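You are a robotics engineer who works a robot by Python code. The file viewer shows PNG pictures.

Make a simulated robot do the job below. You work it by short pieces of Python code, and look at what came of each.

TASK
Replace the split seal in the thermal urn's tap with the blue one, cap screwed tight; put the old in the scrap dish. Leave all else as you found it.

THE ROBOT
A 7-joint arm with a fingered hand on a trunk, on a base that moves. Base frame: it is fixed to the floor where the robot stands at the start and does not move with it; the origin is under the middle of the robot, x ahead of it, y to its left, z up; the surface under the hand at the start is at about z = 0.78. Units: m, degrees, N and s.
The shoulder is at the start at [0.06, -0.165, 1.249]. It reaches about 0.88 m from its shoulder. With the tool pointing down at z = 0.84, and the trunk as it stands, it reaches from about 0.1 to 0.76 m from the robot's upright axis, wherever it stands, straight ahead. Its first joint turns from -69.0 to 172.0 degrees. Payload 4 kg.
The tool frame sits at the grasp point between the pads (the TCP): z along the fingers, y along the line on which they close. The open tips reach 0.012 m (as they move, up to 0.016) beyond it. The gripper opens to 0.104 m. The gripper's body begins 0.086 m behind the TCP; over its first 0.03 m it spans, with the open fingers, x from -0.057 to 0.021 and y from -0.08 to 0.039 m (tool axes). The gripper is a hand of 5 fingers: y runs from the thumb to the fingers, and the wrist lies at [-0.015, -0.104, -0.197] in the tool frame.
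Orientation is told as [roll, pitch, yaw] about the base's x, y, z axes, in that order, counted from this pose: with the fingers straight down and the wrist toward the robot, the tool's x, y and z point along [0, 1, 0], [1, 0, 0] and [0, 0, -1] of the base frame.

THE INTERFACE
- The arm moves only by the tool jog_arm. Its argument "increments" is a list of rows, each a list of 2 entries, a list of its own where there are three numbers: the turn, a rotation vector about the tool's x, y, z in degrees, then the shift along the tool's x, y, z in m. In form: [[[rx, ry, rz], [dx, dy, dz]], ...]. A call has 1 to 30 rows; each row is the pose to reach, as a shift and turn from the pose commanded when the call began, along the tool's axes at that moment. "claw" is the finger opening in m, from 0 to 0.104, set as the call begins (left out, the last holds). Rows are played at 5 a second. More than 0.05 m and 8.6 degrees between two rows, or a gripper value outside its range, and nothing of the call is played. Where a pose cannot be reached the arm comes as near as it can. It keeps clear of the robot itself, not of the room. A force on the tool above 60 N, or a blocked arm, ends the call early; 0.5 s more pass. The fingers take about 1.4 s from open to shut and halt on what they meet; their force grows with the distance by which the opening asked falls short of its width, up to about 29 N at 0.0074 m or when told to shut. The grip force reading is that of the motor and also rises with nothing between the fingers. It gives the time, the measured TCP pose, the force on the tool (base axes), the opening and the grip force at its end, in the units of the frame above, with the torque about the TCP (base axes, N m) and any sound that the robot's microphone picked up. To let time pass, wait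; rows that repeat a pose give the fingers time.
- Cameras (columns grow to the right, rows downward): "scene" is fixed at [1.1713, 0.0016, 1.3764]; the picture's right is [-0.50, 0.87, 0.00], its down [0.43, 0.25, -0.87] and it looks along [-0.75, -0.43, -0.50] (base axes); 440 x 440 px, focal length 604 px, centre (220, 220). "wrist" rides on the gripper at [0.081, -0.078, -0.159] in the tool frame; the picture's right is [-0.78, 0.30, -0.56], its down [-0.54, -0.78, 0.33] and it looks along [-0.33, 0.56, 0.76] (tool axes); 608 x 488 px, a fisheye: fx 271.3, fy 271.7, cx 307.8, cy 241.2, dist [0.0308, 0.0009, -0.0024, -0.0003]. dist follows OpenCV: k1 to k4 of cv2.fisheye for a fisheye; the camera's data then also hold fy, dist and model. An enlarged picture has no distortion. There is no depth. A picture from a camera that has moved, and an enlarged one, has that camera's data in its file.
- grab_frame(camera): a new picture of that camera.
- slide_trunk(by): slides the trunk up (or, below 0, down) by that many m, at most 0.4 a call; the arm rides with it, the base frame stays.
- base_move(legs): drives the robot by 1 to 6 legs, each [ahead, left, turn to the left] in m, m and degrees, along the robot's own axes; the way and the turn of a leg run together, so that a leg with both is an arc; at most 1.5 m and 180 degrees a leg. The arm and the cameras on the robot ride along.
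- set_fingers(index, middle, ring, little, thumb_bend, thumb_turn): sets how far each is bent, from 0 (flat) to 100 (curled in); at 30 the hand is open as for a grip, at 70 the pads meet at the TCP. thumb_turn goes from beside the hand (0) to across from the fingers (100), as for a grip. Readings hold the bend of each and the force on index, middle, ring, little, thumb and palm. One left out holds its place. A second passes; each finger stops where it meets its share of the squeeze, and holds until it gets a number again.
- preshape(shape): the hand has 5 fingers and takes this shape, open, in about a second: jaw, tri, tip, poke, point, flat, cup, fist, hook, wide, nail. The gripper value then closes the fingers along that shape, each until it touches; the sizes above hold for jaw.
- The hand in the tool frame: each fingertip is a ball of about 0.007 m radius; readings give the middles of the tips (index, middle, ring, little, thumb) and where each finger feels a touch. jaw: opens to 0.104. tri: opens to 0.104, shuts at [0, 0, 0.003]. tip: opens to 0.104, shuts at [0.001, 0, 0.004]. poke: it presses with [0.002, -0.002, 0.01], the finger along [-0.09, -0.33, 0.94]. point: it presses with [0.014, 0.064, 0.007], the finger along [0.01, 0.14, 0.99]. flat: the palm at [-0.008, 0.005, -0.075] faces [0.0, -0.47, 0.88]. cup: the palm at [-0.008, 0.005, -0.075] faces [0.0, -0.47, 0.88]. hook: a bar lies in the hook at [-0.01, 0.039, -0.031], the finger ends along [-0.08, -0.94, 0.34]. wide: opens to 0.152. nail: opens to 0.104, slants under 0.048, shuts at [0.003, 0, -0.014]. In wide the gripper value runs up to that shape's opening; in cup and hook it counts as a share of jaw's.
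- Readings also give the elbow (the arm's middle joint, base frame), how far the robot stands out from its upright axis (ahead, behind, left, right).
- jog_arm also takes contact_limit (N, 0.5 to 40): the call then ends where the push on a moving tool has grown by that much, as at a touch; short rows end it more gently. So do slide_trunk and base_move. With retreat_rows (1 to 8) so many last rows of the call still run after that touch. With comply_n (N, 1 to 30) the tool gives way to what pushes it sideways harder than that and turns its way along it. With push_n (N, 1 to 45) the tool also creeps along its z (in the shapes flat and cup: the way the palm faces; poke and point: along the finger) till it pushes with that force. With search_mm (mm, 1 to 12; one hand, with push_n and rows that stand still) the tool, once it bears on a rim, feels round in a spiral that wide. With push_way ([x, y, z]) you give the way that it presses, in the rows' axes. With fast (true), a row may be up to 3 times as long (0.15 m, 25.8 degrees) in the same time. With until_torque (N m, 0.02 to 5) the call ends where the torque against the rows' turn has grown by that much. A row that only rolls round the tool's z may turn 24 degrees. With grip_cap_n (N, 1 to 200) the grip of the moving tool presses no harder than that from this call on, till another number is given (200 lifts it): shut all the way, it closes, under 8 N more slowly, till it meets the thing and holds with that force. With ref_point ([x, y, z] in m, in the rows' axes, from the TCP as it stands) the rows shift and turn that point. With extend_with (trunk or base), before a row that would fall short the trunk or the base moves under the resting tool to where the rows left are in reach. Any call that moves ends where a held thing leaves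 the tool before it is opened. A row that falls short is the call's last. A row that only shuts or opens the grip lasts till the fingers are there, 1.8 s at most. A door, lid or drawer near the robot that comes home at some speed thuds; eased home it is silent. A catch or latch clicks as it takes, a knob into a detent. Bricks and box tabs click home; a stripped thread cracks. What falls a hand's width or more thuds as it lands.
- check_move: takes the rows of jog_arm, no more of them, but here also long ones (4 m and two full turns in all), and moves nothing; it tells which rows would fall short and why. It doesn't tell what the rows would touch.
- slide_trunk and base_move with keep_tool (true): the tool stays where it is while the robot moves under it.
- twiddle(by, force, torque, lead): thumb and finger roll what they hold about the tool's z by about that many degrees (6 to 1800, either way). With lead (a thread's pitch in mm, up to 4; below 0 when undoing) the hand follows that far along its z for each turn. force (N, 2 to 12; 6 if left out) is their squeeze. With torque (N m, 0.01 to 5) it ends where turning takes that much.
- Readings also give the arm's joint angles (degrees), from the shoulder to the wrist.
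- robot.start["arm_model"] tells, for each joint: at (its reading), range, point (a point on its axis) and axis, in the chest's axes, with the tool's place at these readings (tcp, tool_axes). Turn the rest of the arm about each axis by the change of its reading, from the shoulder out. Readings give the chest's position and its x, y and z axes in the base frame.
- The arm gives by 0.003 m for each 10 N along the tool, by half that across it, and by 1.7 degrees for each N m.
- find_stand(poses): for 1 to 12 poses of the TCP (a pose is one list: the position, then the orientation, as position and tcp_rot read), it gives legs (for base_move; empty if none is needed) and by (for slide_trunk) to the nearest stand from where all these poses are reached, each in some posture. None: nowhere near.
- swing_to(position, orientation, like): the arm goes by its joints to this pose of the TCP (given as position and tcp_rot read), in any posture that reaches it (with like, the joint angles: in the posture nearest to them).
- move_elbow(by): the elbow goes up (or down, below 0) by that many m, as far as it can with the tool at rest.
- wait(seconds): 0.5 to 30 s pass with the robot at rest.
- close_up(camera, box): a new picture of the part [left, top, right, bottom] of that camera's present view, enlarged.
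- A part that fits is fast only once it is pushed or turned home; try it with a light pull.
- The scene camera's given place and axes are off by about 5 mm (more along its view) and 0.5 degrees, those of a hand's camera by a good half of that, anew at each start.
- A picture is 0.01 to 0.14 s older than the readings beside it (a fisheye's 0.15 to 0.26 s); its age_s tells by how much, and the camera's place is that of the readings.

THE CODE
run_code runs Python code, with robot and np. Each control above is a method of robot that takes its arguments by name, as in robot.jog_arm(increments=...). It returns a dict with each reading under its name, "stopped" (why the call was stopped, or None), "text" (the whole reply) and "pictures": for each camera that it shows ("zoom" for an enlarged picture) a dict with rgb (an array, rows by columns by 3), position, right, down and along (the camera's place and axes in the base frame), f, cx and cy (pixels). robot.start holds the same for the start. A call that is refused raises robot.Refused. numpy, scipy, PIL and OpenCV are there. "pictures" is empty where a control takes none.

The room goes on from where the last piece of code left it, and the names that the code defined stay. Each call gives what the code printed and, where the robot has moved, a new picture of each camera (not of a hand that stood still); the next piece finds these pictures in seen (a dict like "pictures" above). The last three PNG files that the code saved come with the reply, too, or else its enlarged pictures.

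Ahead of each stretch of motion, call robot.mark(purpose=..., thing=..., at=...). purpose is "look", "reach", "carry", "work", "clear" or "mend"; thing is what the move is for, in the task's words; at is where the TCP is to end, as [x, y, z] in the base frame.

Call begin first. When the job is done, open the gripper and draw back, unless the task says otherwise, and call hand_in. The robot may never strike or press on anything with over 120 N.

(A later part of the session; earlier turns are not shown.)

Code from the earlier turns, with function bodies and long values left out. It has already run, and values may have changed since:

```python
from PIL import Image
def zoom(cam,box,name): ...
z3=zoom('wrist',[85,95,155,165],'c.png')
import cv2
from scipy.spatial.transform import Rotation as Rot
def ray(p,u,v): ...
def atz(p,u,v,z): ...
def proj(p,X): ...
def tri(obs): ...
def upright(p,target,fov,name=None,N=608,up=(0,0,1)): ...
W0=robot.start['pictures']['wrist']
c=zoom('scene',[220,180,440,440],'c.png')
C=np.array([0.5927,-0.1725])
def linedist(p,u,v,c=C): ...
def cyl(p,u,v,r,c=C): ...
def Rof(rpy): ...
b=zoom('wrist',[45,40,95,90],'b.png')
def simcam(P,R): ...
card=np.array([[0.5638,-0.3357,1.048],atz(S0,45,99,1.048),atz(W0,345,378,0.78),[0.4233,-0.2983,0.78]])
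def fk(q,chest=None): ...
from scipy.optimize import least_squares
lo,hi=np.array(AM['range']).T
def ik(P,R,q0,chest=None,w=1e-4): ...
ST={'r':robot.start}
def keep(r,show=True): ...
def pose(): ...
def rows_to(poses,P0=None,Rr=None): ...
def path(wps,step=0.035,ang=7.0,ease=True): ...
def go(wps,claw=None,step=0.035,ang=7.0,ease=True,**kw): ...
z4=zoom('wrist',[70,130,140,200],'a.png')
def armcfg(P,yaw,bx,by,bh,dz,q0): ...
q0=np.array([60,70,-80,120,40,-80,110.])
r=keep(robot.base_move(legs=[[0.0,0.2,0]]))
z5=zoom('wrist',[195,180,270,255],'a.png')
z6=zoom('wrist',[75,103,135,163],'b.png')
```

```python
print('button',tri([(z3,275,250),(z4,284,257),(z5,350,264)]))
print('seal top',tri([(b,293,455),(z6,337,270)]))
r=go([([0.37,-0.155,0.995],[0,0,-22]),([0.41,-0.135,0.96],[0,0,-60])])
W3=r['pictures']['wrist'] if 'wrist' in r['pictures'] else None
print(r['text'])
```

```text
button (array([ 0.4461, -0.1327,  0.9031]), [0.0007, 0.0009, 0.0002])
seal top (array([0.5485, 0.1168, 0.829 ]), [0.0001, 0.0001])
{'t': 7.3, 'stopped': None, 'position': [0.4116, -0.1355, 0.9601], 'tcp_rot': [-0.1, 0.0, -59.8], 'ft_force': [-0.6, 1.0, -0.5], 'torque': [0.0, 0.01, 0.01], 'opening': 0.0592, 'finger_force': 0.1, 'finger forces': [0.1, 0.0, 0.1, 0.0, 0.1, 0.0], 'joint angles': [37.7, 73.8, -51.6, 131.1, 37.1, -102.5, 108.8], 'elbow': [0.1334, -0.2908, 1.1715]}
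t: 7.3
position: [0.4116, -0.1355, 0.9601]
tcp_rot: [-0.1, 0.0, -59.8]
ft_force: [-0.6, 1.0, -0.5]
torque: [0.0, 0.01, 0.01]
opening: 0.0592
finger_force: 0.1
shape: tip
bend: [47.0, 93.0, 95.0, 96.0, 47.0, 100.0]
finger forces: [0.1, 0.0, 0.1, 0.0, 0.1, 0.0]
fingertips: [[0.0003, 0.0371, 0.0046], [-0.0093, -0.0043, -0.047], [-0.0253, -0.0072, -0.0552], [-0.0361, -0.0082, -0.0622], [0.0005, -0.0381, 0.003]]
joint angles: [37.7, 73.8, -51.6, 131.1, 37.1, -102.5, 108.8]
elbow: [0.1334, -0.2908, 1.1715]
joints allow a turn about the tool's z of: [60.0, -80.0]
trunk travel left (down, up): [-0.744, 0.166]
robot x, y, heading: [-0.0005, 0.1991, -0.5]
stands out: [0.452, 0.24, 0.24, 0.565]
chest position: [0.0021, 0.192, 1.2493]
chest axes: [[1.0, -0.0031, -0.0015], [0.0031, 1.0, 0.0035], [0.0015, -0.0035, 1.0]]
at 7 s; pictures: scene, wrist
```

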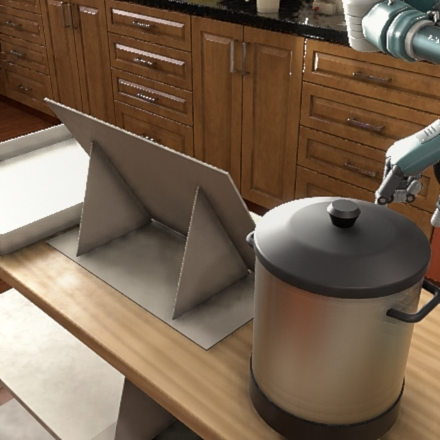

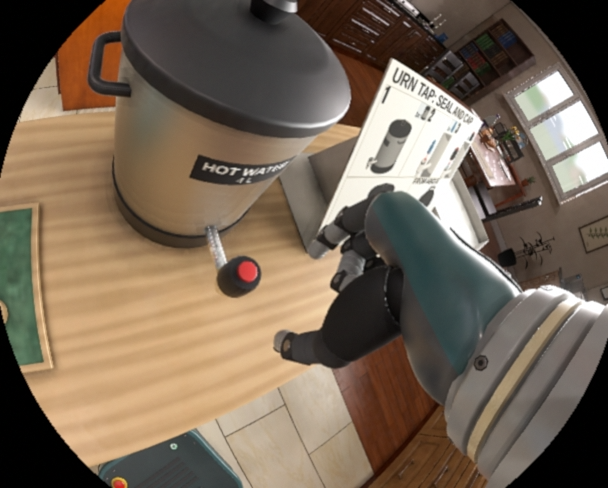

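```python
W3=seen['wrist']
zc=zoom('wrist',[350,55,500,215],'a.png')
zd=zoom('wrist',[400,85,490,185],'b.png')
def flat(p,quad,name,W=900,H=640):
    uu,vv=np.meshgrid(np.linspace(-0.03,1.05,W),np.linspace(-0.03,1.03,H))
    X=quad[0]+uu[...,None]*(quad[1]-quad[0])+vv[...,None]*(quad[3]-quad[0])
    m=proj(p,X).astype(np.float32);im=cv2.remap(p['rgb'],m[...,0],m[...,1],cv2.INTER_CUBIC);return im
i1=flat(zc,card,'');i2=flat(zd,card,'');msk=i2.sum(2)>0;i1[msk]=i2[msk]
Image.fromarray(i1).save('b.png')
z8=zoom('wrist',[200,235,280,315],'c.png')
```

```text
a.png (608, 608, 3) {'position': array([ 0.4428, -0.0282,  1.1199]), 'right': array([-0.5217, -0.6472,  0.5559]), 'down': array([-0.8531,  0.4032, -0.3312]), 'along': array([-0.0098, -0.6471, -0.7624]), 'f': 679.2, 'cx': -97.9, 'cy': 674.1, 'age_s': 0.2}
b.png (608, 608, 3) {'position': array([ 0.4428, -0.0282,  1.1199]), 'right': array([-0.5217, -0.6472,  0.5559]), 'down': array([-0.8531,  0.4032, -0.3312]), 'along': array([-0.0098, -0.6471, -0.7624]), 'f': 1114.8, 'cx': -392.0, 'cy': 850.0, 'age_s': 0.2}
c.png (608, 608, 3) {'position': array([ 0.4428, -0.0282,  1.1199]), 'right': array([-0.5217, -0.6472,  0.5559]), 'down': array([-0.8531,  0.4032, -0.3312]), 'along': array([-0.0098, -0.6471, -0.7624]), 'f': 1871.3, 'cx': 799.9, 'cy': 52.6, 'age_s': 0.2}
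at 7 s; pictures: a.png, b.png, c.png
```

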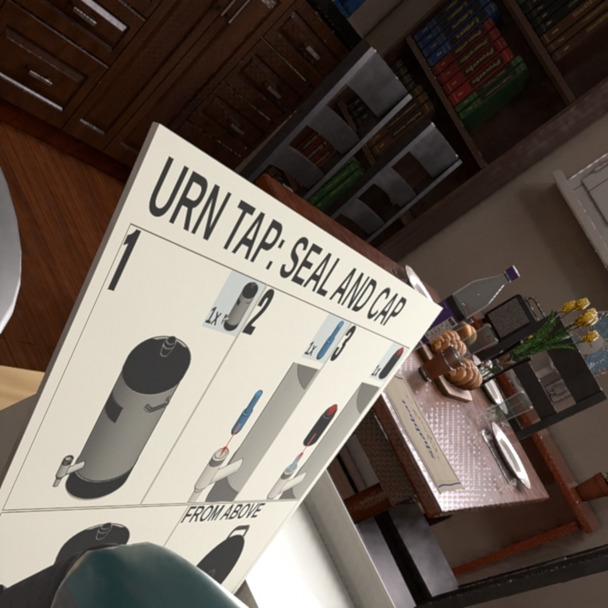

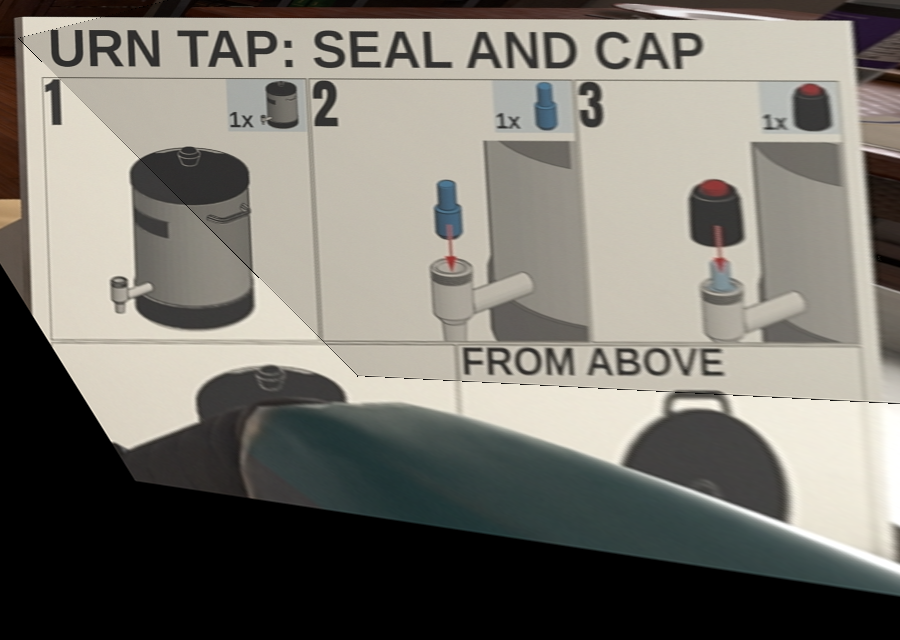

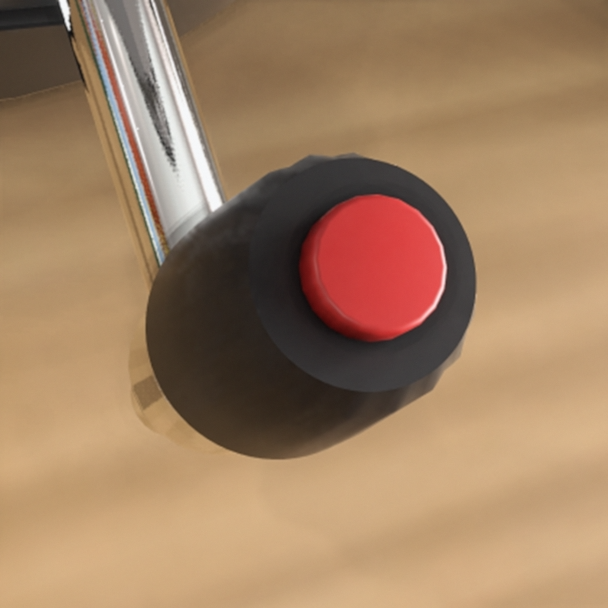

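```python
print(tri([(z3,275,250),(z4,284,257),(z5,350,264),(z8,380,263)]))
print(tri([(z5,350,264),(z8,380,263)]),tri([(z4,284,257),(z8,380,263)]))
def circ(c,r,z,n=60):
    t=np.linspace(0,2*np.pi,n);return np.c_[c[0]+r*np.cos(t),c[1]+r*np.sin(t),np.full(n,z)]
def draw(p,circles,name=None,col=(0,255,0)):
    im=p['rgb'].copy()
    for cc in circles:
        cv2.polylines(im,[(proj(p,circ(*cc))*16).astype(np.int32)],True,col,1,cv2.LINE_AA,4)
    if name:Image.fromarray(im).save(name)
    return im
def fitcirc(obs,c0,r0,z0,fixc=None):
    def f(x):
        c=x[:2] if fixc is None else fixc
        return [np.linalg.norm(atz(p,u,v,x[3])[:2]-c)-x[2] for p,pts in obs for u,v in pts]
    s=least_squares(f,[c0[0],c0[1],r0,z0],x_scale=0.001);return s.x,np.abs(s.fun).max()
top=[(z8,[(476,285),(440,185),(365,157),(250,260),(290,360),(365,392),(445,360)]),(z5,[(256,262),(280,325),(350,354),(410,325),(426,290),(330,196),(275,213)]),(z4,[(193,255),(260,211),(235,305),(315,324),(378,285)])]
bot=[(z8,[(146,325),(170,405),(215,444),(275,459),(165,258)]),(z5,[(183,330),(205,395),(245,428),(290,437)]),(z4,[(215,362),(260,400),(325,414),(390,395)])]
print(fitcirc(top,[0.446,-0.133],0.015,0.9));print(fitcirc(bot,[0.446,-0.133],0.018,0.87))
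xt,_=fitcirc(top,[0.446,-0.133],0.015,0.9)
xb,_=fitcirc(bot,xt,0.018,0.87,fixc=xt[:2]);print(xb)
Image.fromarray(np.hstack([draw(p,[(xt,xt[2],xt[3]),(xt,xb[2],xb[3])]) for p in (z8,z5)])).save('a.png')
```

```text
(array([ 0.4453, -0.1334,  0.9047]), [0.0004, 0.0009, 0.0012, 0.001])
(array([ 0.445 , -0.1328,  0.906 ]), [0.001, 0.001]) (array([ 0.4452, -0.1344,  0.9045]), [0.0003, 0.0003])
(array([ 0.4456, -0.1336,  0.0151,  0.9003]), np.float64(0.0020073315935568367))
(array([ 0.4453, -0.1334,  0.0175,  0.8667]), np.float64(0.0011525573050211665))
[ 0.4456 14.667   0.0176  0.8667]
at 7 s; pictures: a.png
```

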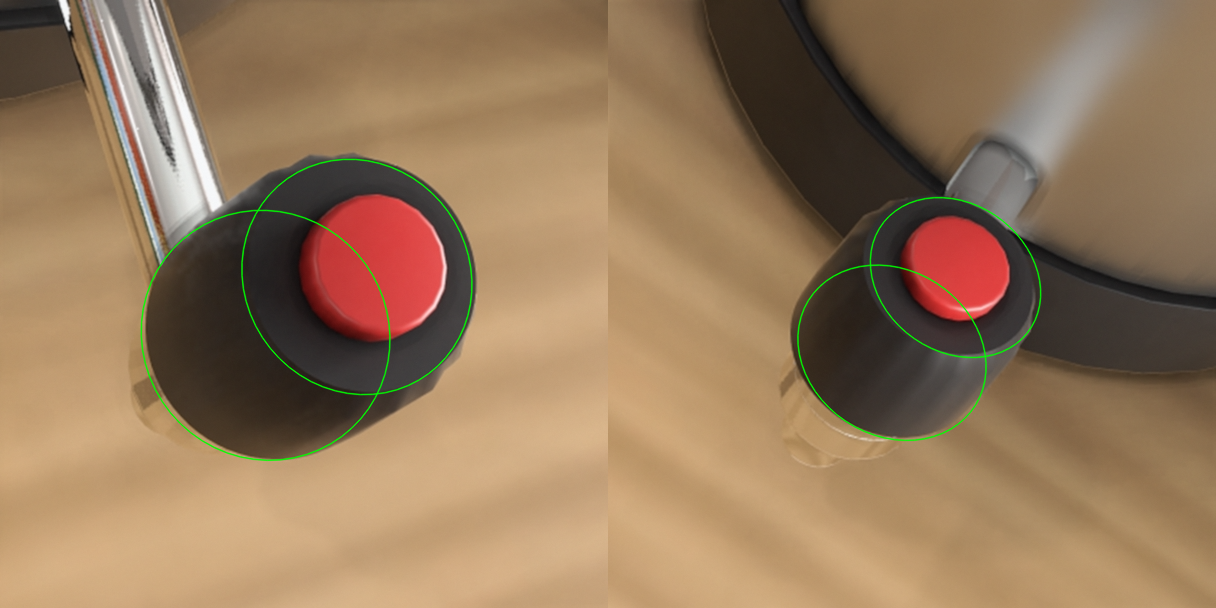

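```python
TAP=np.array([0.4455,-0.1335])
r=go([([0.4425,-0.1337,0.925],[0,0,-70]),([TAP[0],TAP[1],0.888],[0,0,-72])],claw=0.05,step=0.022)
print(r['fingertips'])
z9=zoom('wrist',[245,215,365,365],'a.png')
P,R=pose();im=draw(z9,[(TAP,0.0151,0.9003),(TAP,0.0175,0.8667)])
for t in (r['fingertips'][0],r['fingertips'][4]):
    X=P+R@np.array(t);u=proj(z9,X);cv2.circle(im,(int(u[0]),int(u[1])),int(z9['f']*0.007/np.linalg.norm(X-z9['position'])),(255,0,0),1)
Image.fromarray(im).save('a.png')
```

```text
{'t': 9.5, 'stopped': None, 'position': [0.4425, -0.1343, 0.8872], 'tcp_rot': [-0.1, 0.3, -71.7], 'ft_force': [-0.5, 0.9, 0.3], 'torque': [0.02, 0.03, 0.01], 'opening': 0.0489, 'finger_force': 0.0, 'finger forces': [0.1, 0.0, 0.0, 0.0, 0.1, 0.0], 'joint angles': [35.0, 62.0, -54.6, 117.1, 29.9, -104.7, 116.2], 'elbow': [0.1677, -0.2585, 1.1162]}
[[-0.0003, 0.0317, 0.0042], [-0.0093, -0.0043, -0.047], [-0.0253, -0.0072, -0.0552], [-0.0367, -0.0075, -0.0618], [-0.0002, -0.0326, 0.003]]
a.png (608, 608, 3) {'position': array([ 0.4965, -0.0348,  1.0462]), 'right': array([-0.6413, -0.5258,  0.5587]), 'down': array([-0.7532,  0.5704, -0.3278]), 'along': array([-0.1463, -0.631 , -0.7619]), 'f': 1023.8, 'cx': 315.7, 'cy': 100.6, 'age_s': 0.195}
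at 10 s; pictures: scene, wrist, a.png
```

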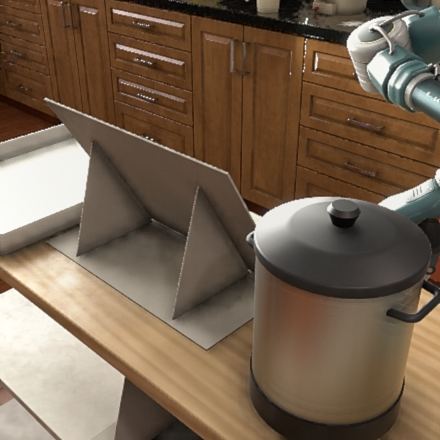

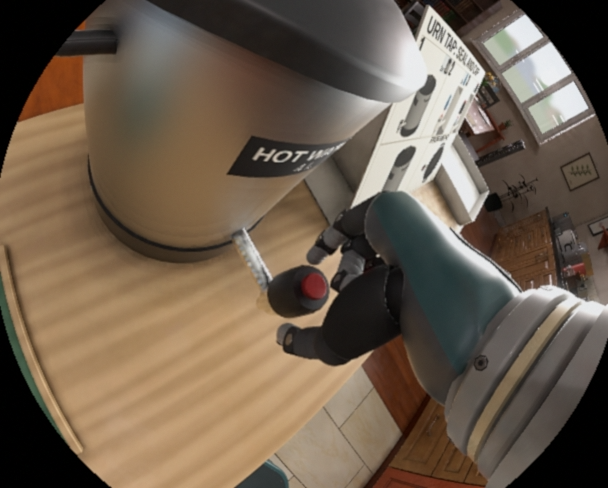

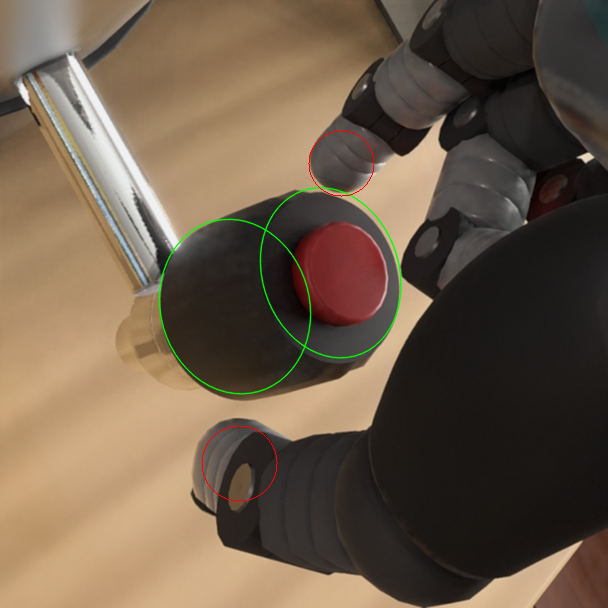

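```python
TAP=np.array([0.4453,-0.1333])
r=go([([TAP[0],TAP[1],0.888],[0,0,-72])],claw=0.042)
robot.mark(purpose='work',thing="tap's cap",at=[TAP[0],TAP[1],0.89])
r=keep(robot.twiddle(by=-180,force=12,lead=-3));print(r['text'])
za=zoom('wrist',[245,215,365,365],'a.png')
draw(za,[(TAP,0.0151,0.9003),(TAP,0.0175,0.8667)],'a.png');
```

```text
{'t': 10.3, 'stopped': None, 'position': [0.4471, -0.1325, 0.8874], 'tcp_rot': [0.4, 0.0, -72.3], 'ft_force': [0.0, 0.1, 0.1], 'torque': [-0.01, -0.02, 0.01], 'opening': 0.0412, 'finger_force': 0.1, 'finger forces': [0.0, 0.0, 0.1, 0.1, 0.0, 0.0], 'joint angles': [36.2, 61.8, -55.9, 116.8, 29.9, -104.7, 117.2], 'elbow': [0.169, -0.2607, 1.1159]}
{'t': 73.9, 'stopped': 'the grip shut on nothing', 'position': [0.4451, -0.1217, 0.8951], 'tcp_rot': [1.1, 0.3, -60.0], 'ft_force': [7.5, 1.0, 1.3], 'torque': [0.01, -0.05, 0.15], 'opening': 0.0055, 'finger_force': 0.1, 'finger forces': [0.0, 0.0, 0.1, 0.1, 0.1, 0.0], 'joint angles': [36.2, 66.3, -57.8, 121.7, 28.8, -97.1, 110.6], 'elbow': [0.1594, -0.2741, 1.1333]}
t: 73.9
position: [0.4451, -0.1217, 0.8951]
tcp_rot: [1.1, 0.3, -60.0]
ft_force: [7.5, 1.0, 1.3]
mean force: [6.42, -1.05, -0.22]
torque: [0.01, -0.05, 0.15]
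opening: 0.0055
finger_force: 0.1
shape: tip
bend: [70.0, 96.0, 95.0, 96.0, 71.0, 100.0]
finger forces: [0.0, 0.0, 0.1, 0.1, 0.1, 0.0]
fingertips: [[0.0043, 0.0095, 0.0018], [-0.0087, -0.0038, -0.0532], [-0.0253, -0.0072, -0.0552], [-0.0367, -0.0075, -0.0618], [-0.0026, 0.0165, -0.0054]]
joint angles: [36.2, 66.3, -57.8, 121.7, 28.8, -97.1, 110.6]
elbow: [0.1594, -0.2741, 1.1333]
trunk travel left (down, up): [-0.745, 0.165]
robot x, y, heading: [-0.0003, 0.1992, -0.4]
stands out: [0.483, 0.24, 0.24, 0.549]
chest position: [0.0043, 0.1931, 1.2496]
chest axes: [[1.0, -0.0014, -0.003], [0.0014, 1.0, 0.0032], [0.003, -0.0032, 1.0]]
fingers rolled: -167.0
strokes: 5
stopped: the grip shut on nothing
a.png (608, 608, 3) {'position': array([ 0.4735, -0.017 ,  1.0573]), 'right': array([-0.5331, -0.6502,  0.5413]), 'down': array([-0.846 ,  0.4109, -0.3396]), 'along': array([-0.0016, -0.6389, -0.7693]), 'f': 1023.8, 'cx': 315.7, 'cy': 100.6, 'age_s': 0.214}
at 74 s; pictures: scene, wrist, a.png
```

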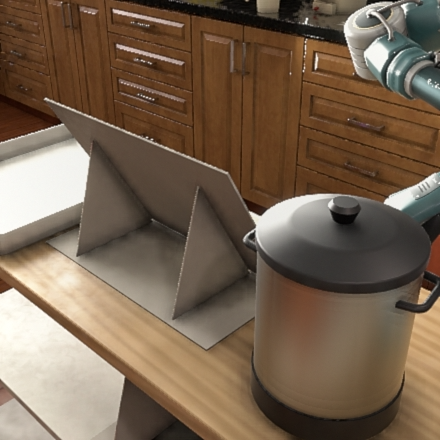

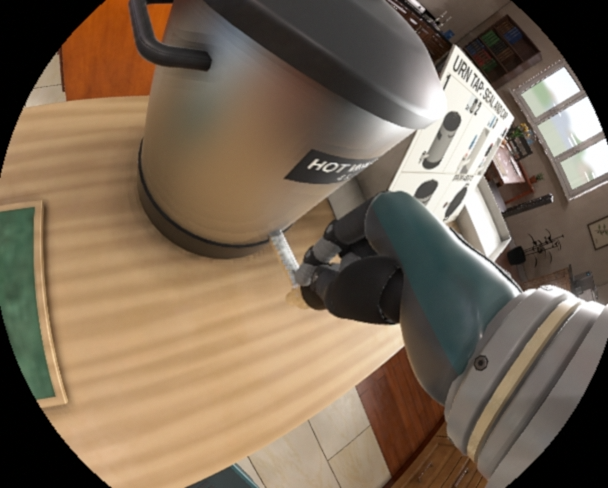

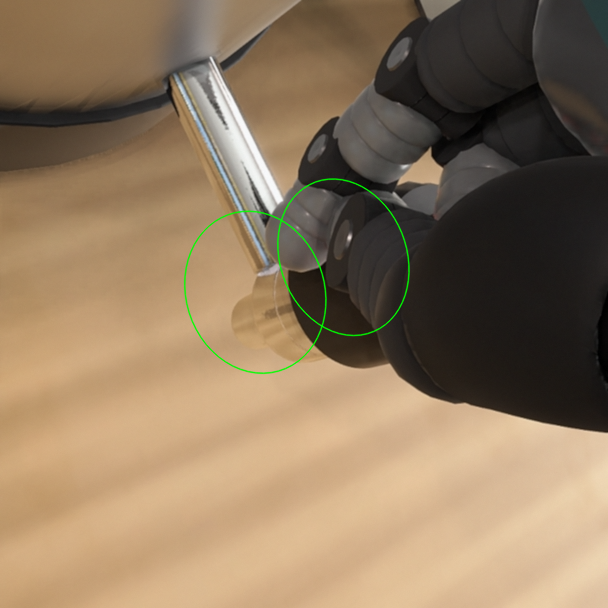

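```python
S4=seen['scene'];W4=seen['wrist']
c4=zoom('scene',[220,180,440,440],'c.png')
Image.fromarray(np.hstack([c['rgb'],c4['rgb']])).save('c.png')
zb=zoom('wrist',[255,215,365,325],'a.png')
ze=zoom('wrist',[110,0,450,340],'b.png')
print('knob before',atz(c,277,42,1.062),'now',atz(c4,280,36,1.062))
```

```text
c.png (440, 440, 3) {'position': array([1.1713, 0.0016, 1.3764]), 'right': array([-0.4952,  0.8688,  0.    ]), 'down': array([ 0.4309,  0.2456, -0.8683]), 'along': array([-0.7544, -0.43  , -0.496 ]), 'f': 1022.9, 'cx': 67.7, 'cy': 67.7, 'age_s': 0.092}
a.png (608, 608, 3) {'position': array([ 0.4735, -0.017 ,  1.0573]), 'right': array([-0.5331, -0.6502,  0.5413]), 'down': array([-0.846 ,  0.4109, -0.3396]), 'along': array([-0.0016, -0.6389, -0.7693]), 'f': 1437.7, 'cx': 291.5, 'cy': 142.7, 'age_s': 0.214}
b.png (608, 608, 3) {'position': array([ 0.4735, -0.017 ,  1.0573]), 'right': array([-0.5331, -0.6502,  0.5413]), 'down': array([-0.846 ,  0.4109, -0.3396]), 'along': array([-0.0016, -0.6389, -0.7693]), 'f': 292.9, 'cx': 375.0, 'cy': 465.0, 'age_s': 0.214}
knob before [ 0.5967 -0.1697  1.062 ] now [ 0.5878 -0.1708  1.062 ]
at 74 s; pictures: c.png, a.png, b.png
```

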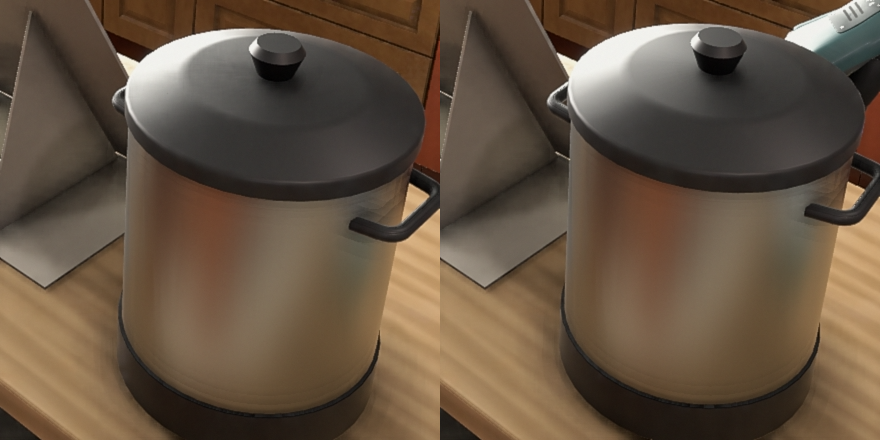

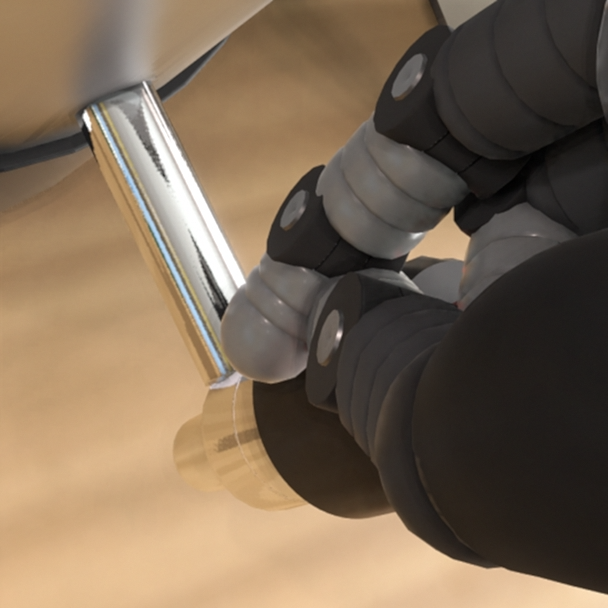

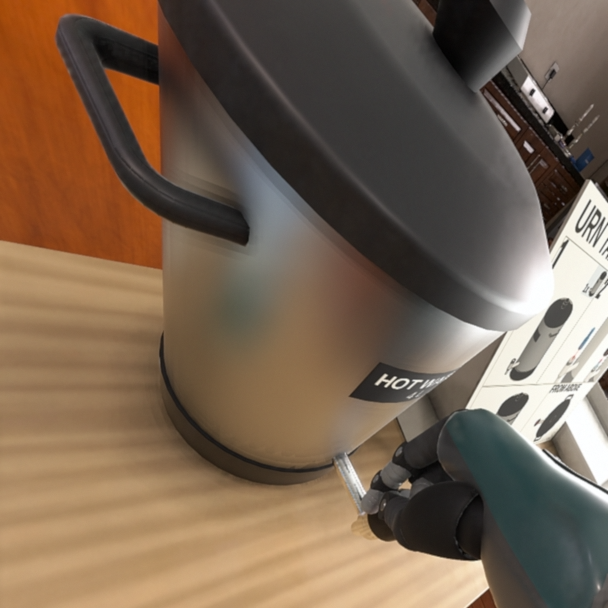

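```python
def fitc(p,pts,z,r=None,c0=TAP):
    X=np.array([atz(p,u,v,z)[:2] for u,v in pts])
    if r is None:
        s=least_squares(lambda x:np.linalg.norm(X-x[:2],axis=1)-x[2],[c0[0],c0[1],0.015],x_scale=0.001)
    else:
        s=least_squares(lambda x:np.linalg.norm(X-x[:2],axis=1)-r,[c0[0],c0[1]],x_scale=0.001)
    return s.x,np.abs(s.fun).max().round(4)
pts=[(254,400),(262,445),(290,492),(330,514),(360,518),(390,513)]
for z in (0.864,0.8667,0.869):print(z,fitc(zb,pts,z,0.0175,[0.43,-0.145]))
P,R=pose()
for t in ST['r']['fingertips']:print(P+R@np.array(t))
# urn base ring, before and now
print('base before',fitc(c,[(119,350),(135,395),(165,420),(340,425),(370,390),(379,350)],0.78,None,C))
print('base now',fitc(c4,[(121,347),(137,391),(167,417),(342,420),(372,385),(379,345)],0.78,None,C))
print('handle root',atz(c,352,224,0.985),atz(c4,368,211,0.985))
print(ST['r']['text'])
```

```text
0.864 (array([ 0.4308, -0.1563]), np.float64(0.0005))
0.8667 (array([ 0.4315, -0.1547]), np.float64(0.0004))
0.869 (array([ 0.4321, -0.1533]), np.float64(0.0003))
[ 0.4536 -0.1278  0.8933]
[ 0.4349 -0.1235  0.9481]
[ 0.4188 -0.1289  0.9498]
[ 0.4087 -0.1344  0.9562]
[ 0.451  -0.1374  0.9004]
base before (array([ 0.5782, -0.1744,  0.1036]), np.float64(0.003))
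base now (array([ 0.5747, -0.1746,  0.1034]), np.float64(0.003))
handle root [ 0.6569 -0.0924  0.985 ] [ 0.6394 -0.0875  0.985 ]
t: 73.9
position: [0.4451, -0.1217, 0.8951]
tcp_rot: [1.1, 0.3, -60.0]
ft_force: [7.5, 1.0, 1.3]
mean force: [6.42, -1.05, -0.22]
torque: [0.01, -0.05, 0.15]
opening: 0.0055
finger_force: 0.1
shape: tip
bend: [70.0, 96.0, 95.0, 96.0, 71.0, 100.0]
finger forces: [0.0, 0.0, 0.1, 0.1, 0.1, 0.0]
fingertips: [[0.0043, 0.0095, 0.0018], [-0.0087, -0.0038, -0.0532], [-0.0253, -0.0072, -0.0552], [-0.0367, -0.0075, -0.0618], [-0.0026, 0.0165, -0.0054]]
joint angles: [36.2, 66.3, -57.8, 121.7, 28.8, -97.1, 110.6]
elbow: [0.1594, -0.2741, 1.1333]
trunk travel left (down, up): [-0.745, 0.165]
robot x, y, heading: [-0.0003, 0.1992, -0.4]
stands out: [0.483, 0.24, 0.24, 0.549]
chest position: [0.0043, 0.1931, 1.2496]
chest axes: [[1.0, -0.0014, -0.003], [0.0014, 1.0, 0.0032], [0.003, -0.0032, 1.0]]
fingers rolled: -167.0
strokes: 5
stopped: the grip shut on nothing
at 74 s; pictures: none, as the robot has not moved
```

```python
P,R=pose()
robot.mark(purpose='mend',thing="tap's cap",at=(P+[0.003,0.002,0.03]).tolist())
rows=rows_to([(P+d,R) for d in np.array([[0.002,0,0.0005],[0.004,0,0.002],[0.005,0.001,0.006],[0.005,0.002,0.013],[0.004,0.002,0.022],[0.003,0.002,0.03]])])
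r=keep(robot.jog_arm(increments=rows));print(r['text'])
c5=zoom('scene',[220,180,440,440],'c.png')
Image.fromarray(np.hstack([c['rgb'],c4['rgb'],c5['rgb']])).save('c.png')
zb=zoom('wrist',[245,215,365,335],'a.png')
```

```text
{'t': 76.3, 'stopped': None, 'position': [0.4442, -0.1207, 0.9248], 'tcp_rot': [0.7, 0.2, -60.5], 'ft_force': [0.4, 0.2, 1.0], 'torque': [0.01, 0.01, -0.03], 'opening': 0.0, 'finger_force': 28.9, 'finger forces': [0.1, 0.0, 0.1, 0.0, 0.0, 0.1], 'joint angles': [38.6, 66.6, -55.5, 123.6, 32.1, -101.0, 108.8], 'elbow': [0.1592, -0.2752, 1.1385]}
t: 76.3
position: [0.4442, -0.1207, 0.9248]
tcp_rot: [0.7, 0.2, -60.5]
ft_force: [0.4, 0.2, 1.0]
torque: [0.01, 0.01, -0.03]
opening: 0.0
finger_force: 28.9
shape: tip
bend: [76.0, 96.0, 100.0, 100.0, 74.0, 100.0]
finger forces: [0.1, 0.0, 0.1, 0.0, 0.0, 0.1]
fingertips: [[0.0047, -0.0116, -0.0042], [-0.0083, 0.0019, -0.0533], [-0.0252, -0.0037, -0.0661], [-0.0363, -0.0065, -0.0708], [-0.0053, 0.0112, -0.0049]]
joint angles: [38.6, 66.6, -55.5, 123.6, 32.1, -101.0, 108.8]
elbow: [0.1592, -0.2752, 1.1385]
joints allow a turn about the tool's z of: [60.0, -80.0]
trunk travel left (down, up): [-0.745, 0.165]
robot x, y, heading: [-0.0003, 0.1991, -0.4]
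stands out: [0.483, 0.24, 0.24, 0.55]
chest position: [0.0028, 0.1927, 1.2496]
chest axes: [[1.0, -0.0017, -0.0017], [0.0017, 1.0, 0.0034], [0.0017, -0.0034, 1.0]]
c.png (440, 440, 3) {'position': array([1.1713, 0.0016, 1.3764]), 'right': array([-0.4952,  0.8688,  0.    ]), 'down': array([ 0.4309,  0.2456, -0.8683]), 'along': array([-0.7544, -0.43  , -0.496 ]), 'f': 1022.9, 'cx': 67.7, 'cy': 67.7, 'age_s': 0.087}
a.png (608, 608, 3) {'position': array([ 0.4745, -0.015 ,  1.0862]), 'right': array([-0.5331, -0.6474,  0.5447]), 'down': array([-0.846 ,  0.4151, -0.3346]), 'along': array([-0.0095, -0.6392, -0.769 ]), 'f': 1303.8, 'cx': 318.6, 'cy': 130.3, 'age_s': 0.209}
at 76 s; pictures: scene, wrist, c.png, a.png
```

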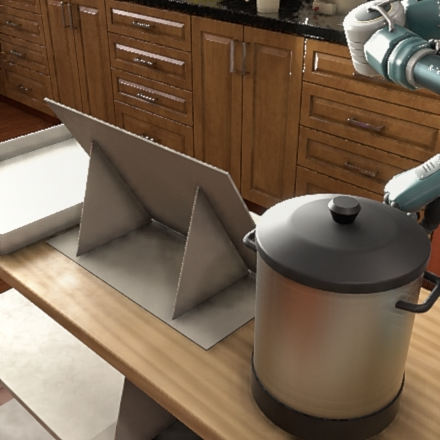

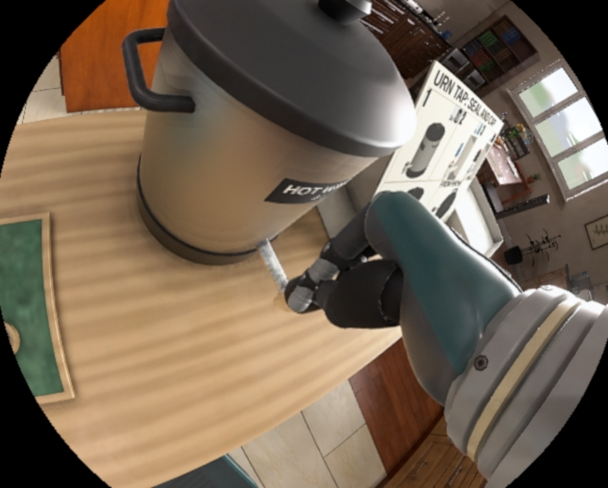

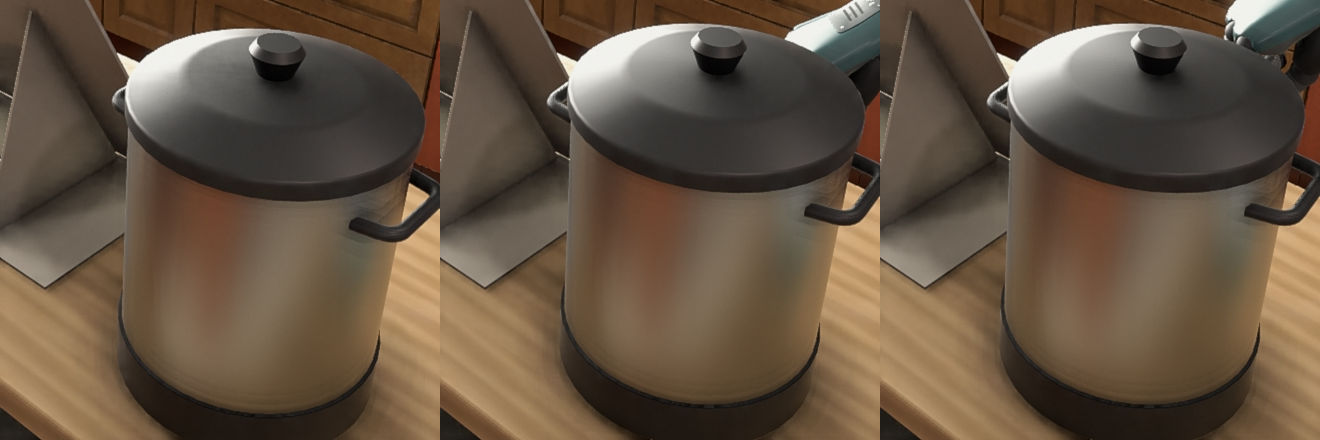

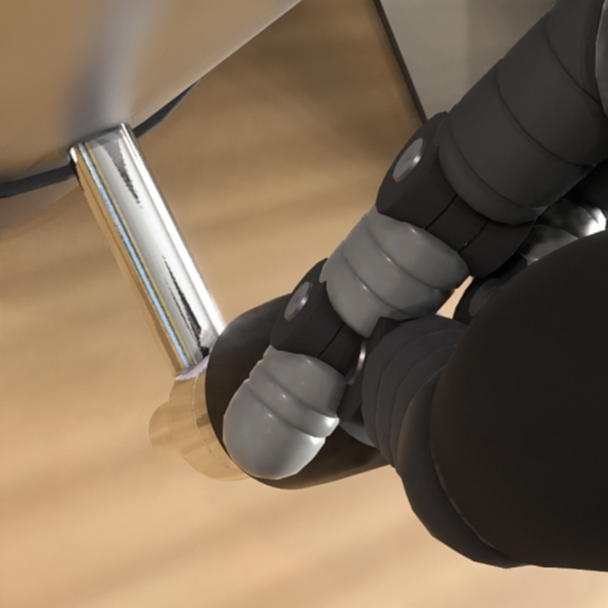

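```python
pts=[(206,380),(212,420),(232,458),(262,482),(295,489),(222,335),(255,305)]
for z in (0.8667,0.869):print(z,fitc(zb,pts,z,0.0175,[0.43,-0.145]))
def toolplane(p,u,v,x,P,R):
    o,d=ray(p,u,v);o=R.T@(o-P);d=R.T@d;return o+d*(x-o[0])/d[0]
P9,R9=np.array([0.4425,-0.1343,0.8872]),Rof([-0.1,0.3,-71.7])
for x in (0.007,0.01,0.013):
    print(x,'tip',toolplane(z9,342,163,0,P9,R9),'DIP',toolplane(z9,362,85,x,P9,R9),'PIP',toolplane(z9,432,15,x+0.003,P9,R9))
W5=seen['wrist']
zu=zoom('wrist',[110,0,430,320],'b.png')
```

```text
0.8667 (array([ 0.4315, -0.1536]), np.float64(0.001))
0.869 (array([ 0.4319, -0.1524]), np.float64(0.0009))
0.007 tip [0.     0.0312 0.0034] DIP [ 0.007   0.0425 -0.0074] PIP [ 0.01    0.0466 -0.0314]
0.01 tip [0.     0.0312 0.0034] DIP [ 0.01    0.0377 -0.0135] PIP [ 0.013   0.0414 -0.0366]
0.013 tip [0.     0.0312 0.0034] DIP [ 0.013   0.0328 -0.0195] PIP [ 0.016   0.0362 -0.0419]
b.png (608, 608, 3) {'position': array([ 0.4745, -0.015 ,  1.0862]), 'right': array([-0.5331, -0.6474,  0.5447]), 'down': array([-0.846 ,  0.4151, -0.3346]), 'along': array([-0.0095, -0.6392, -0.769 ]), 'f': 313.4, 'cx': 401.4, 'cy': 492.0, 'age_s': 0.209}
at 76 s; pictures: b.png
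```

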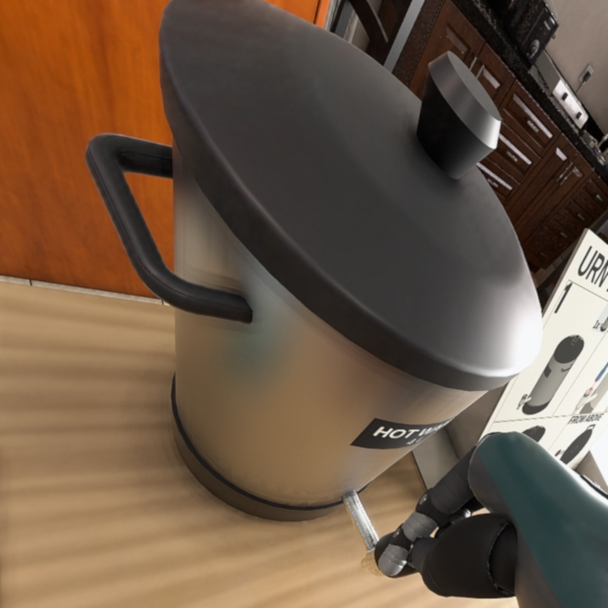

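```python
def silfit(obs,c0):
    def f(x):return [abs(linedist(p,u,v,x[:2])[0])-x[2] for p,u,v in obs]
    def ld(p,u,v,c):
        o,d=ray(p,u,v); dd=d[:2]/np.linalg.norm(d[:2]); w=c-o[:2];return abs(dd[0]*w[1]-dd[1]*w[0])
    s=least_squares(lambda x:[ld(p,u,v,x[:2])-x[2] for p,u,v in obs],[c0[0],c0[1],0.096]);return s.x,s.fun
print(silfit([(zu,174,220),(zu,175,340),(zu,470,403),(zu,410,454),(c5,126,230),(c5,394,280)],C))
TAP=np.array([0.4316,-0.1537])
robot.mark(purpose='mend',thing="tap's cap",at=[TAP[0],TAP[1],0.886])
r=go([([TAP[0],TAP[1],0.93],[0,0,-85])],claw=0.05)
r=keep(robot.preshape(shape='tri'));print(r['fingertips'],r['bend'])
zf=zoom('wrist',[225,215,345,335],'a.png')
draw(zf,[(TAP,0.0151,0.9003),(TAP,0.0175,0.8667)],'a.png');
```

```text
(array([ 0.5874, -0.1711,  0.0947]), array([-0.0023, -0.0021, -0.0023,  0.0004,  0.0014,  0.005 ]))
{'t': 77.8, 'stopped': None, 'position': [0.432, -0.153, 0.9293], 'tcp_rot': [0.3, 0.3, -84.9], 'ft_force': [0.0, -0.6, -0.3], 'torque': [0.01, -0.01, 0.01], 'opening': 0.0491, 'finger_force': 0.0, 'finger forces': [0.0, 0.0, 0.0, 0.0, 0.0, 0.0], 'joint angles': [38.0, 63.8, -50.7, 118.1, 37.7, -114.3, 124.4], 'elbow': [0.1696, -0.2687, 1.1279]}
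{'t': 78.7, 'stopped': None, 'position': [0.4322, -0.1536, 0.9297], 'tcp_rot': [0.2, 0.3, -84.9], 'ft_force': [0.1, -0.7, -0.3], 'torque': [0.0, -0.02, -0.01], 'opening': 0.0969, 'finger_force': 0.1, 'finger forces': [0.0, 0.1, 0.0, 0.0, 0.0, 0.0], 'joint angles': [38.1, 63.7, -50.7, 118.0, 37.7, -114.4, 124.2], 'elbow': [0.1694, -0.2684, 1.1287]}
[[0.0069, 0.0571, 0.0039], [-0.0097, 0.0554, 0.0056], [-0.0248, -0.0063, -0.0562], [-0.0365, -0.0079, -0.0619], [0.0005, -0.0588, 0.0018]] [31.0, 33.0, 95.0, 96.0, 33.0, 98.0]
a.png (608, 608, 3) {'position': array([ 0.5055, -0.0695,  1.0907]), 'right': array([-0.7492, -0.3673,  0.5513]), 'down': array([-0.6001,  0.7288, -0.3298]), 'along': array([-0.2806, -0.5779, -0.7663]), 'f': 1294.8, 'cx': 422.3, 'cy': 129.1, 'age_s': 0.201}
at 79 s; pictures: scene, wrist, a.png
```

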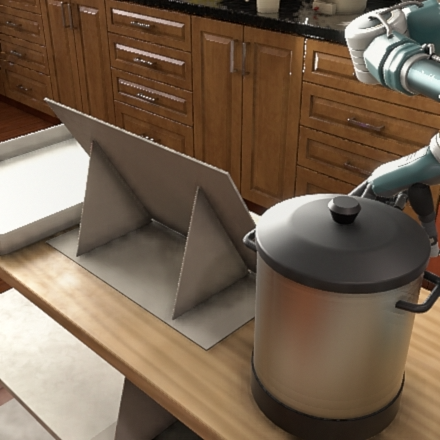

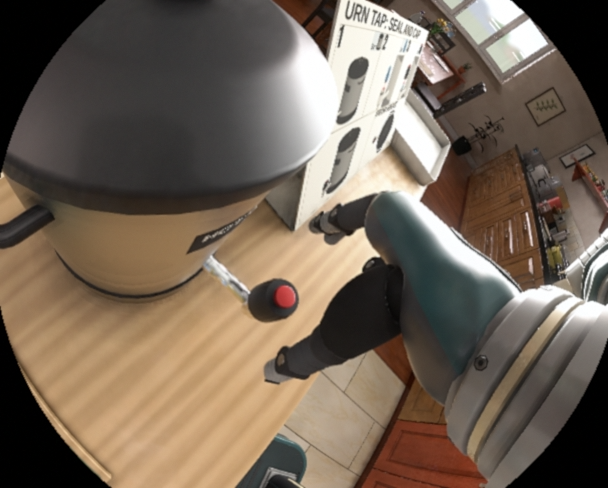

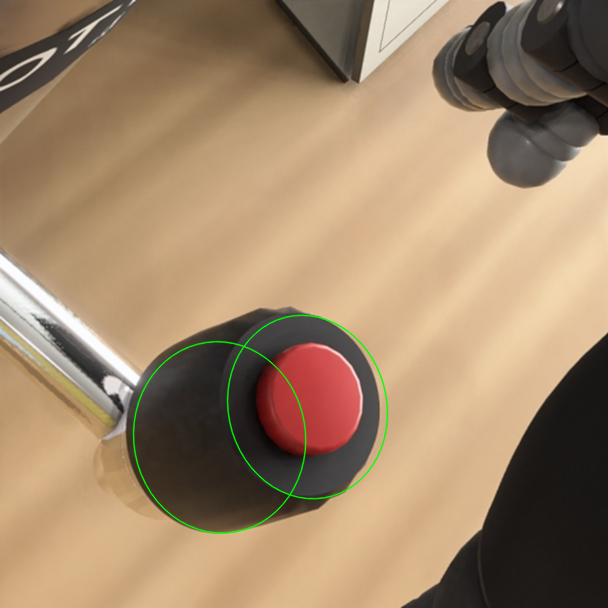

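```python
print(fitc(zf,[(220,400),(250,470),(305,498),(360,470),(380,410),(350,335),(290,312),(235,345)],0.9003,None))
print(fitc(zf,[(126,430),(140,485),(175,520),(215,533),(140,378)],0.8667,0.0175))
TAP=np.array([0.4326,-0.1531])
robot.mark(purpose='reach',thing="tap's cap",at=[TAP[0],TAP[1],0.886])
r=go([([TAP[0],TAP[1],0.886],[0,0,-82])],claw=0.047,step=0.012,contact_limit=6)
print(r['fingertips'])
def still(n=1,**kw):
    return keep(robot.jog_arm(increments=[[[0,0,0],[0,0,0]]]*n,**kw))
zg=zoom('wrist',[245,215,365,365],'a.png')
draw(zg,[(TAP,0.0151,0.9003),(TAP,0.0175,0.8667)],'a.png');
```

```text
(array([ 0.4329, -0.1534,  0.0151]), np.float64(0.0003))
(array([ 0.4472, -0.1298]), np.float64(0.0074))
{'t': 81.3, 'stopped': None, 'position': [0.4322, -0.154, 0.8865], 'tcp_rot': [0.0, 0.0, -81.8], 'ft_force': [-0.3, -0.2, -0.6], 'torque': [-0.02, 0.0, -0.01], 'opening': 0.0441, 'finger_force': 0.0, 'finger forces': [0.1, 0.1, 0.0, 0.0, 0.0, 0.0], 'joint angles': [35.6, 63.1, -55.0, 115.5, 33.3, -108.0, 124.1], 'elbow': [0.1674, -0.2659, 1.1166]}
[[0.0092, 0.0306, 0.0049], [-0.0095, 0.0293, 0.0036], [-0.0252, -0.0068, -0.0553], [-0.0357, -0.008, -0.0612], [-0.0004, -0.0307, 0.0028]]
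a.png (608, 608, 3) {'position': array([ 0.5019, -0.0646,  1.0463]), 'right': array([-0.7265, -0.4035,  0.5563]), 'down': array([-0.64  ,  0.6921, -0.3338]), 'along': array([-0.2503, -0.5984, -0.7611]), 'f': 1023.8, 'cx': 315.7, 'cy': 100.6, 'age_s': 0.197}
at 81 s; pictures: scene, wrist, a.png
```

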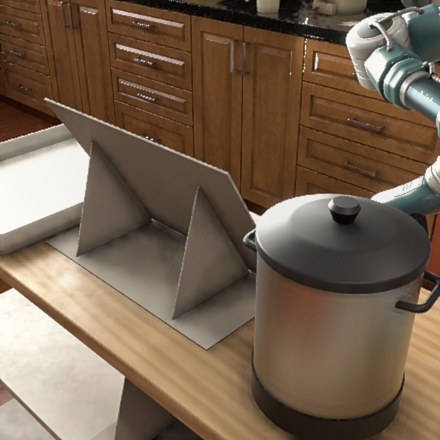

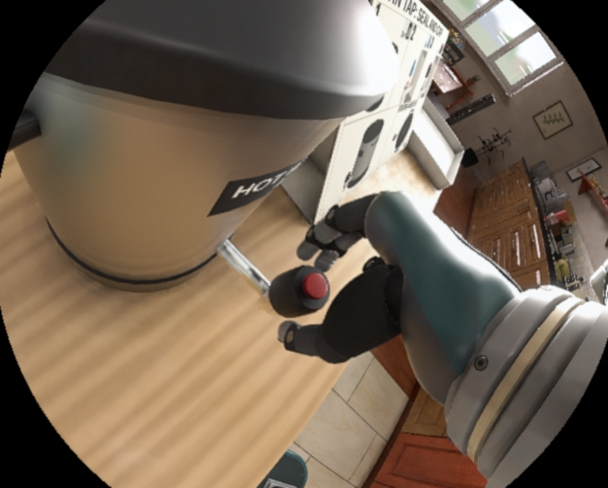

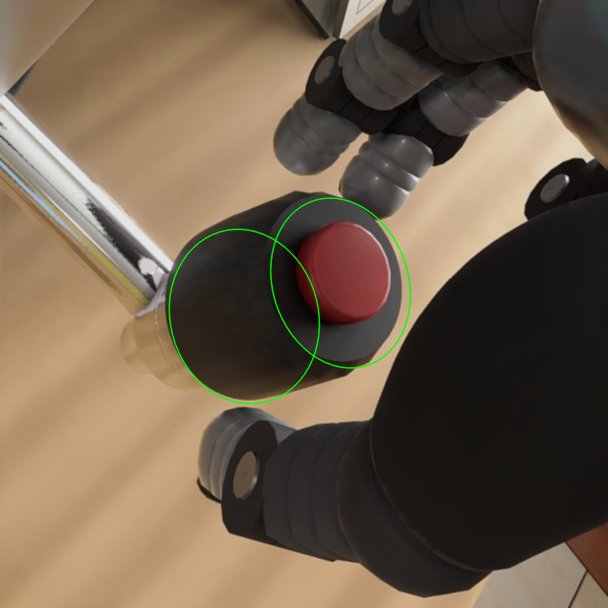

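```python
x,_=fitc(zg,[(264,265),(290,335),(340,361),(385,330),(401,285),(375,222),(325,193),(280,215)],0.9003,None,TAP);print(x,_)
P,R=pose();off=R.T@np.r_[x[:2]-P[:2],0];print(off)
d=(off*0.8).tolist()
r=keep(robot.jog_arm(increments=[[[0,0,0],d]]*4,claw=0.0,grip_cap_n=25));print(r['text'])
zh=zoom('wrist',[245,215,365,365],'a.png')
```

```text
[ 0.4347 -0.1529  0.0146] 0.0007
[ 0.0026 -0.0008  0.    ]
{'t': 82.6, 'stopped': None, 'position': [0.4353, -0.152, 0.8874], 'tcp_rot': [0.1, 0.0, -81.8], 'ft_force': [0.7, -1.0, 0.0], 'torque': [-0.08, 0.0, 0.01], 'opening': 0.0263, 'finger_force': 17.5, 'finger forces': [8.2, 6.9, 0.0, 0.1, 15.6, 0.0], 'joint angles': [35.8, 62.6, -55.1, 115.2, 33.1, -108.2, 124.0], 'elbow': [0.1688, -0.2624, 1.1176]}
t: 82.6
position: [0.4353, -0.152, 0.8874]
tcp_rot: [0.1, 0.0, -81.8]
ft_force: [0.7, -1.0, 0.0]
mean force: [0.37, -0.89, 0.05]
torque: [-0.08, 0.0, 0.01]
opening: 0.0263
finger_force: 17.5
shape: tri
bend: [60.0, 59.0, 97.0, 98.0, 60.0, 100.0]
finger forces: [8.2, 6.9, 0.0, 0.1, 15.6, 0.0]
fingertips: [[0.0103, 0.0203, 0.0041], [-0.0093, 0.0211, 0.0044], [-0.0248, -0.0069, -0.0578], [-0.0364, -0.0076, -0.0643], [-0.0007, -0.02, 0.0028]]
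touch: [[0.0074, 0.0166, 0.0045], [-0.0071, 0.0185, 0.0038], -, -, [-0.0004, -0.0161, 0.0028]]
joint angles: [35.8, 62.6, -55.1, 115.2, 33.1, -108.2, 124.0]
elbow: [0.1688, -0.2624, 1.1176]
joints allow a turn about the tool's z of: [50.0, -90.0]
trunk travel left (down, up): [-0.745, 0.165]
robot x, y, heading: [-0.0003, 0.1991, -0.4]
stands out: [0.465, 0.24, 0.24, 0.541]
chest position: [0.0029, 0.1926, 1.2484]
chest axes: [[1.0, -0.0017, -0.0019], [0.0017, 1.0, 0.0035], [0.0019, -0.0035, 1.0]]
a.png (608, 608, 3) {'position': array([ 0.5033, -0.0634,  1.0462]), 'right': array([-0.7262, -0.4038,  0.5565]), 'down': array([-0.6405,  0.6914, -0.3343]), 'along': array([-0.2497, -0.5991, -0.7607]), 'f': 1023.8, 'cx': 315.7, 'cy': 100.6, 'age_s': 0.21}
at 83 s; pictures: scene, wrist, a.png
```

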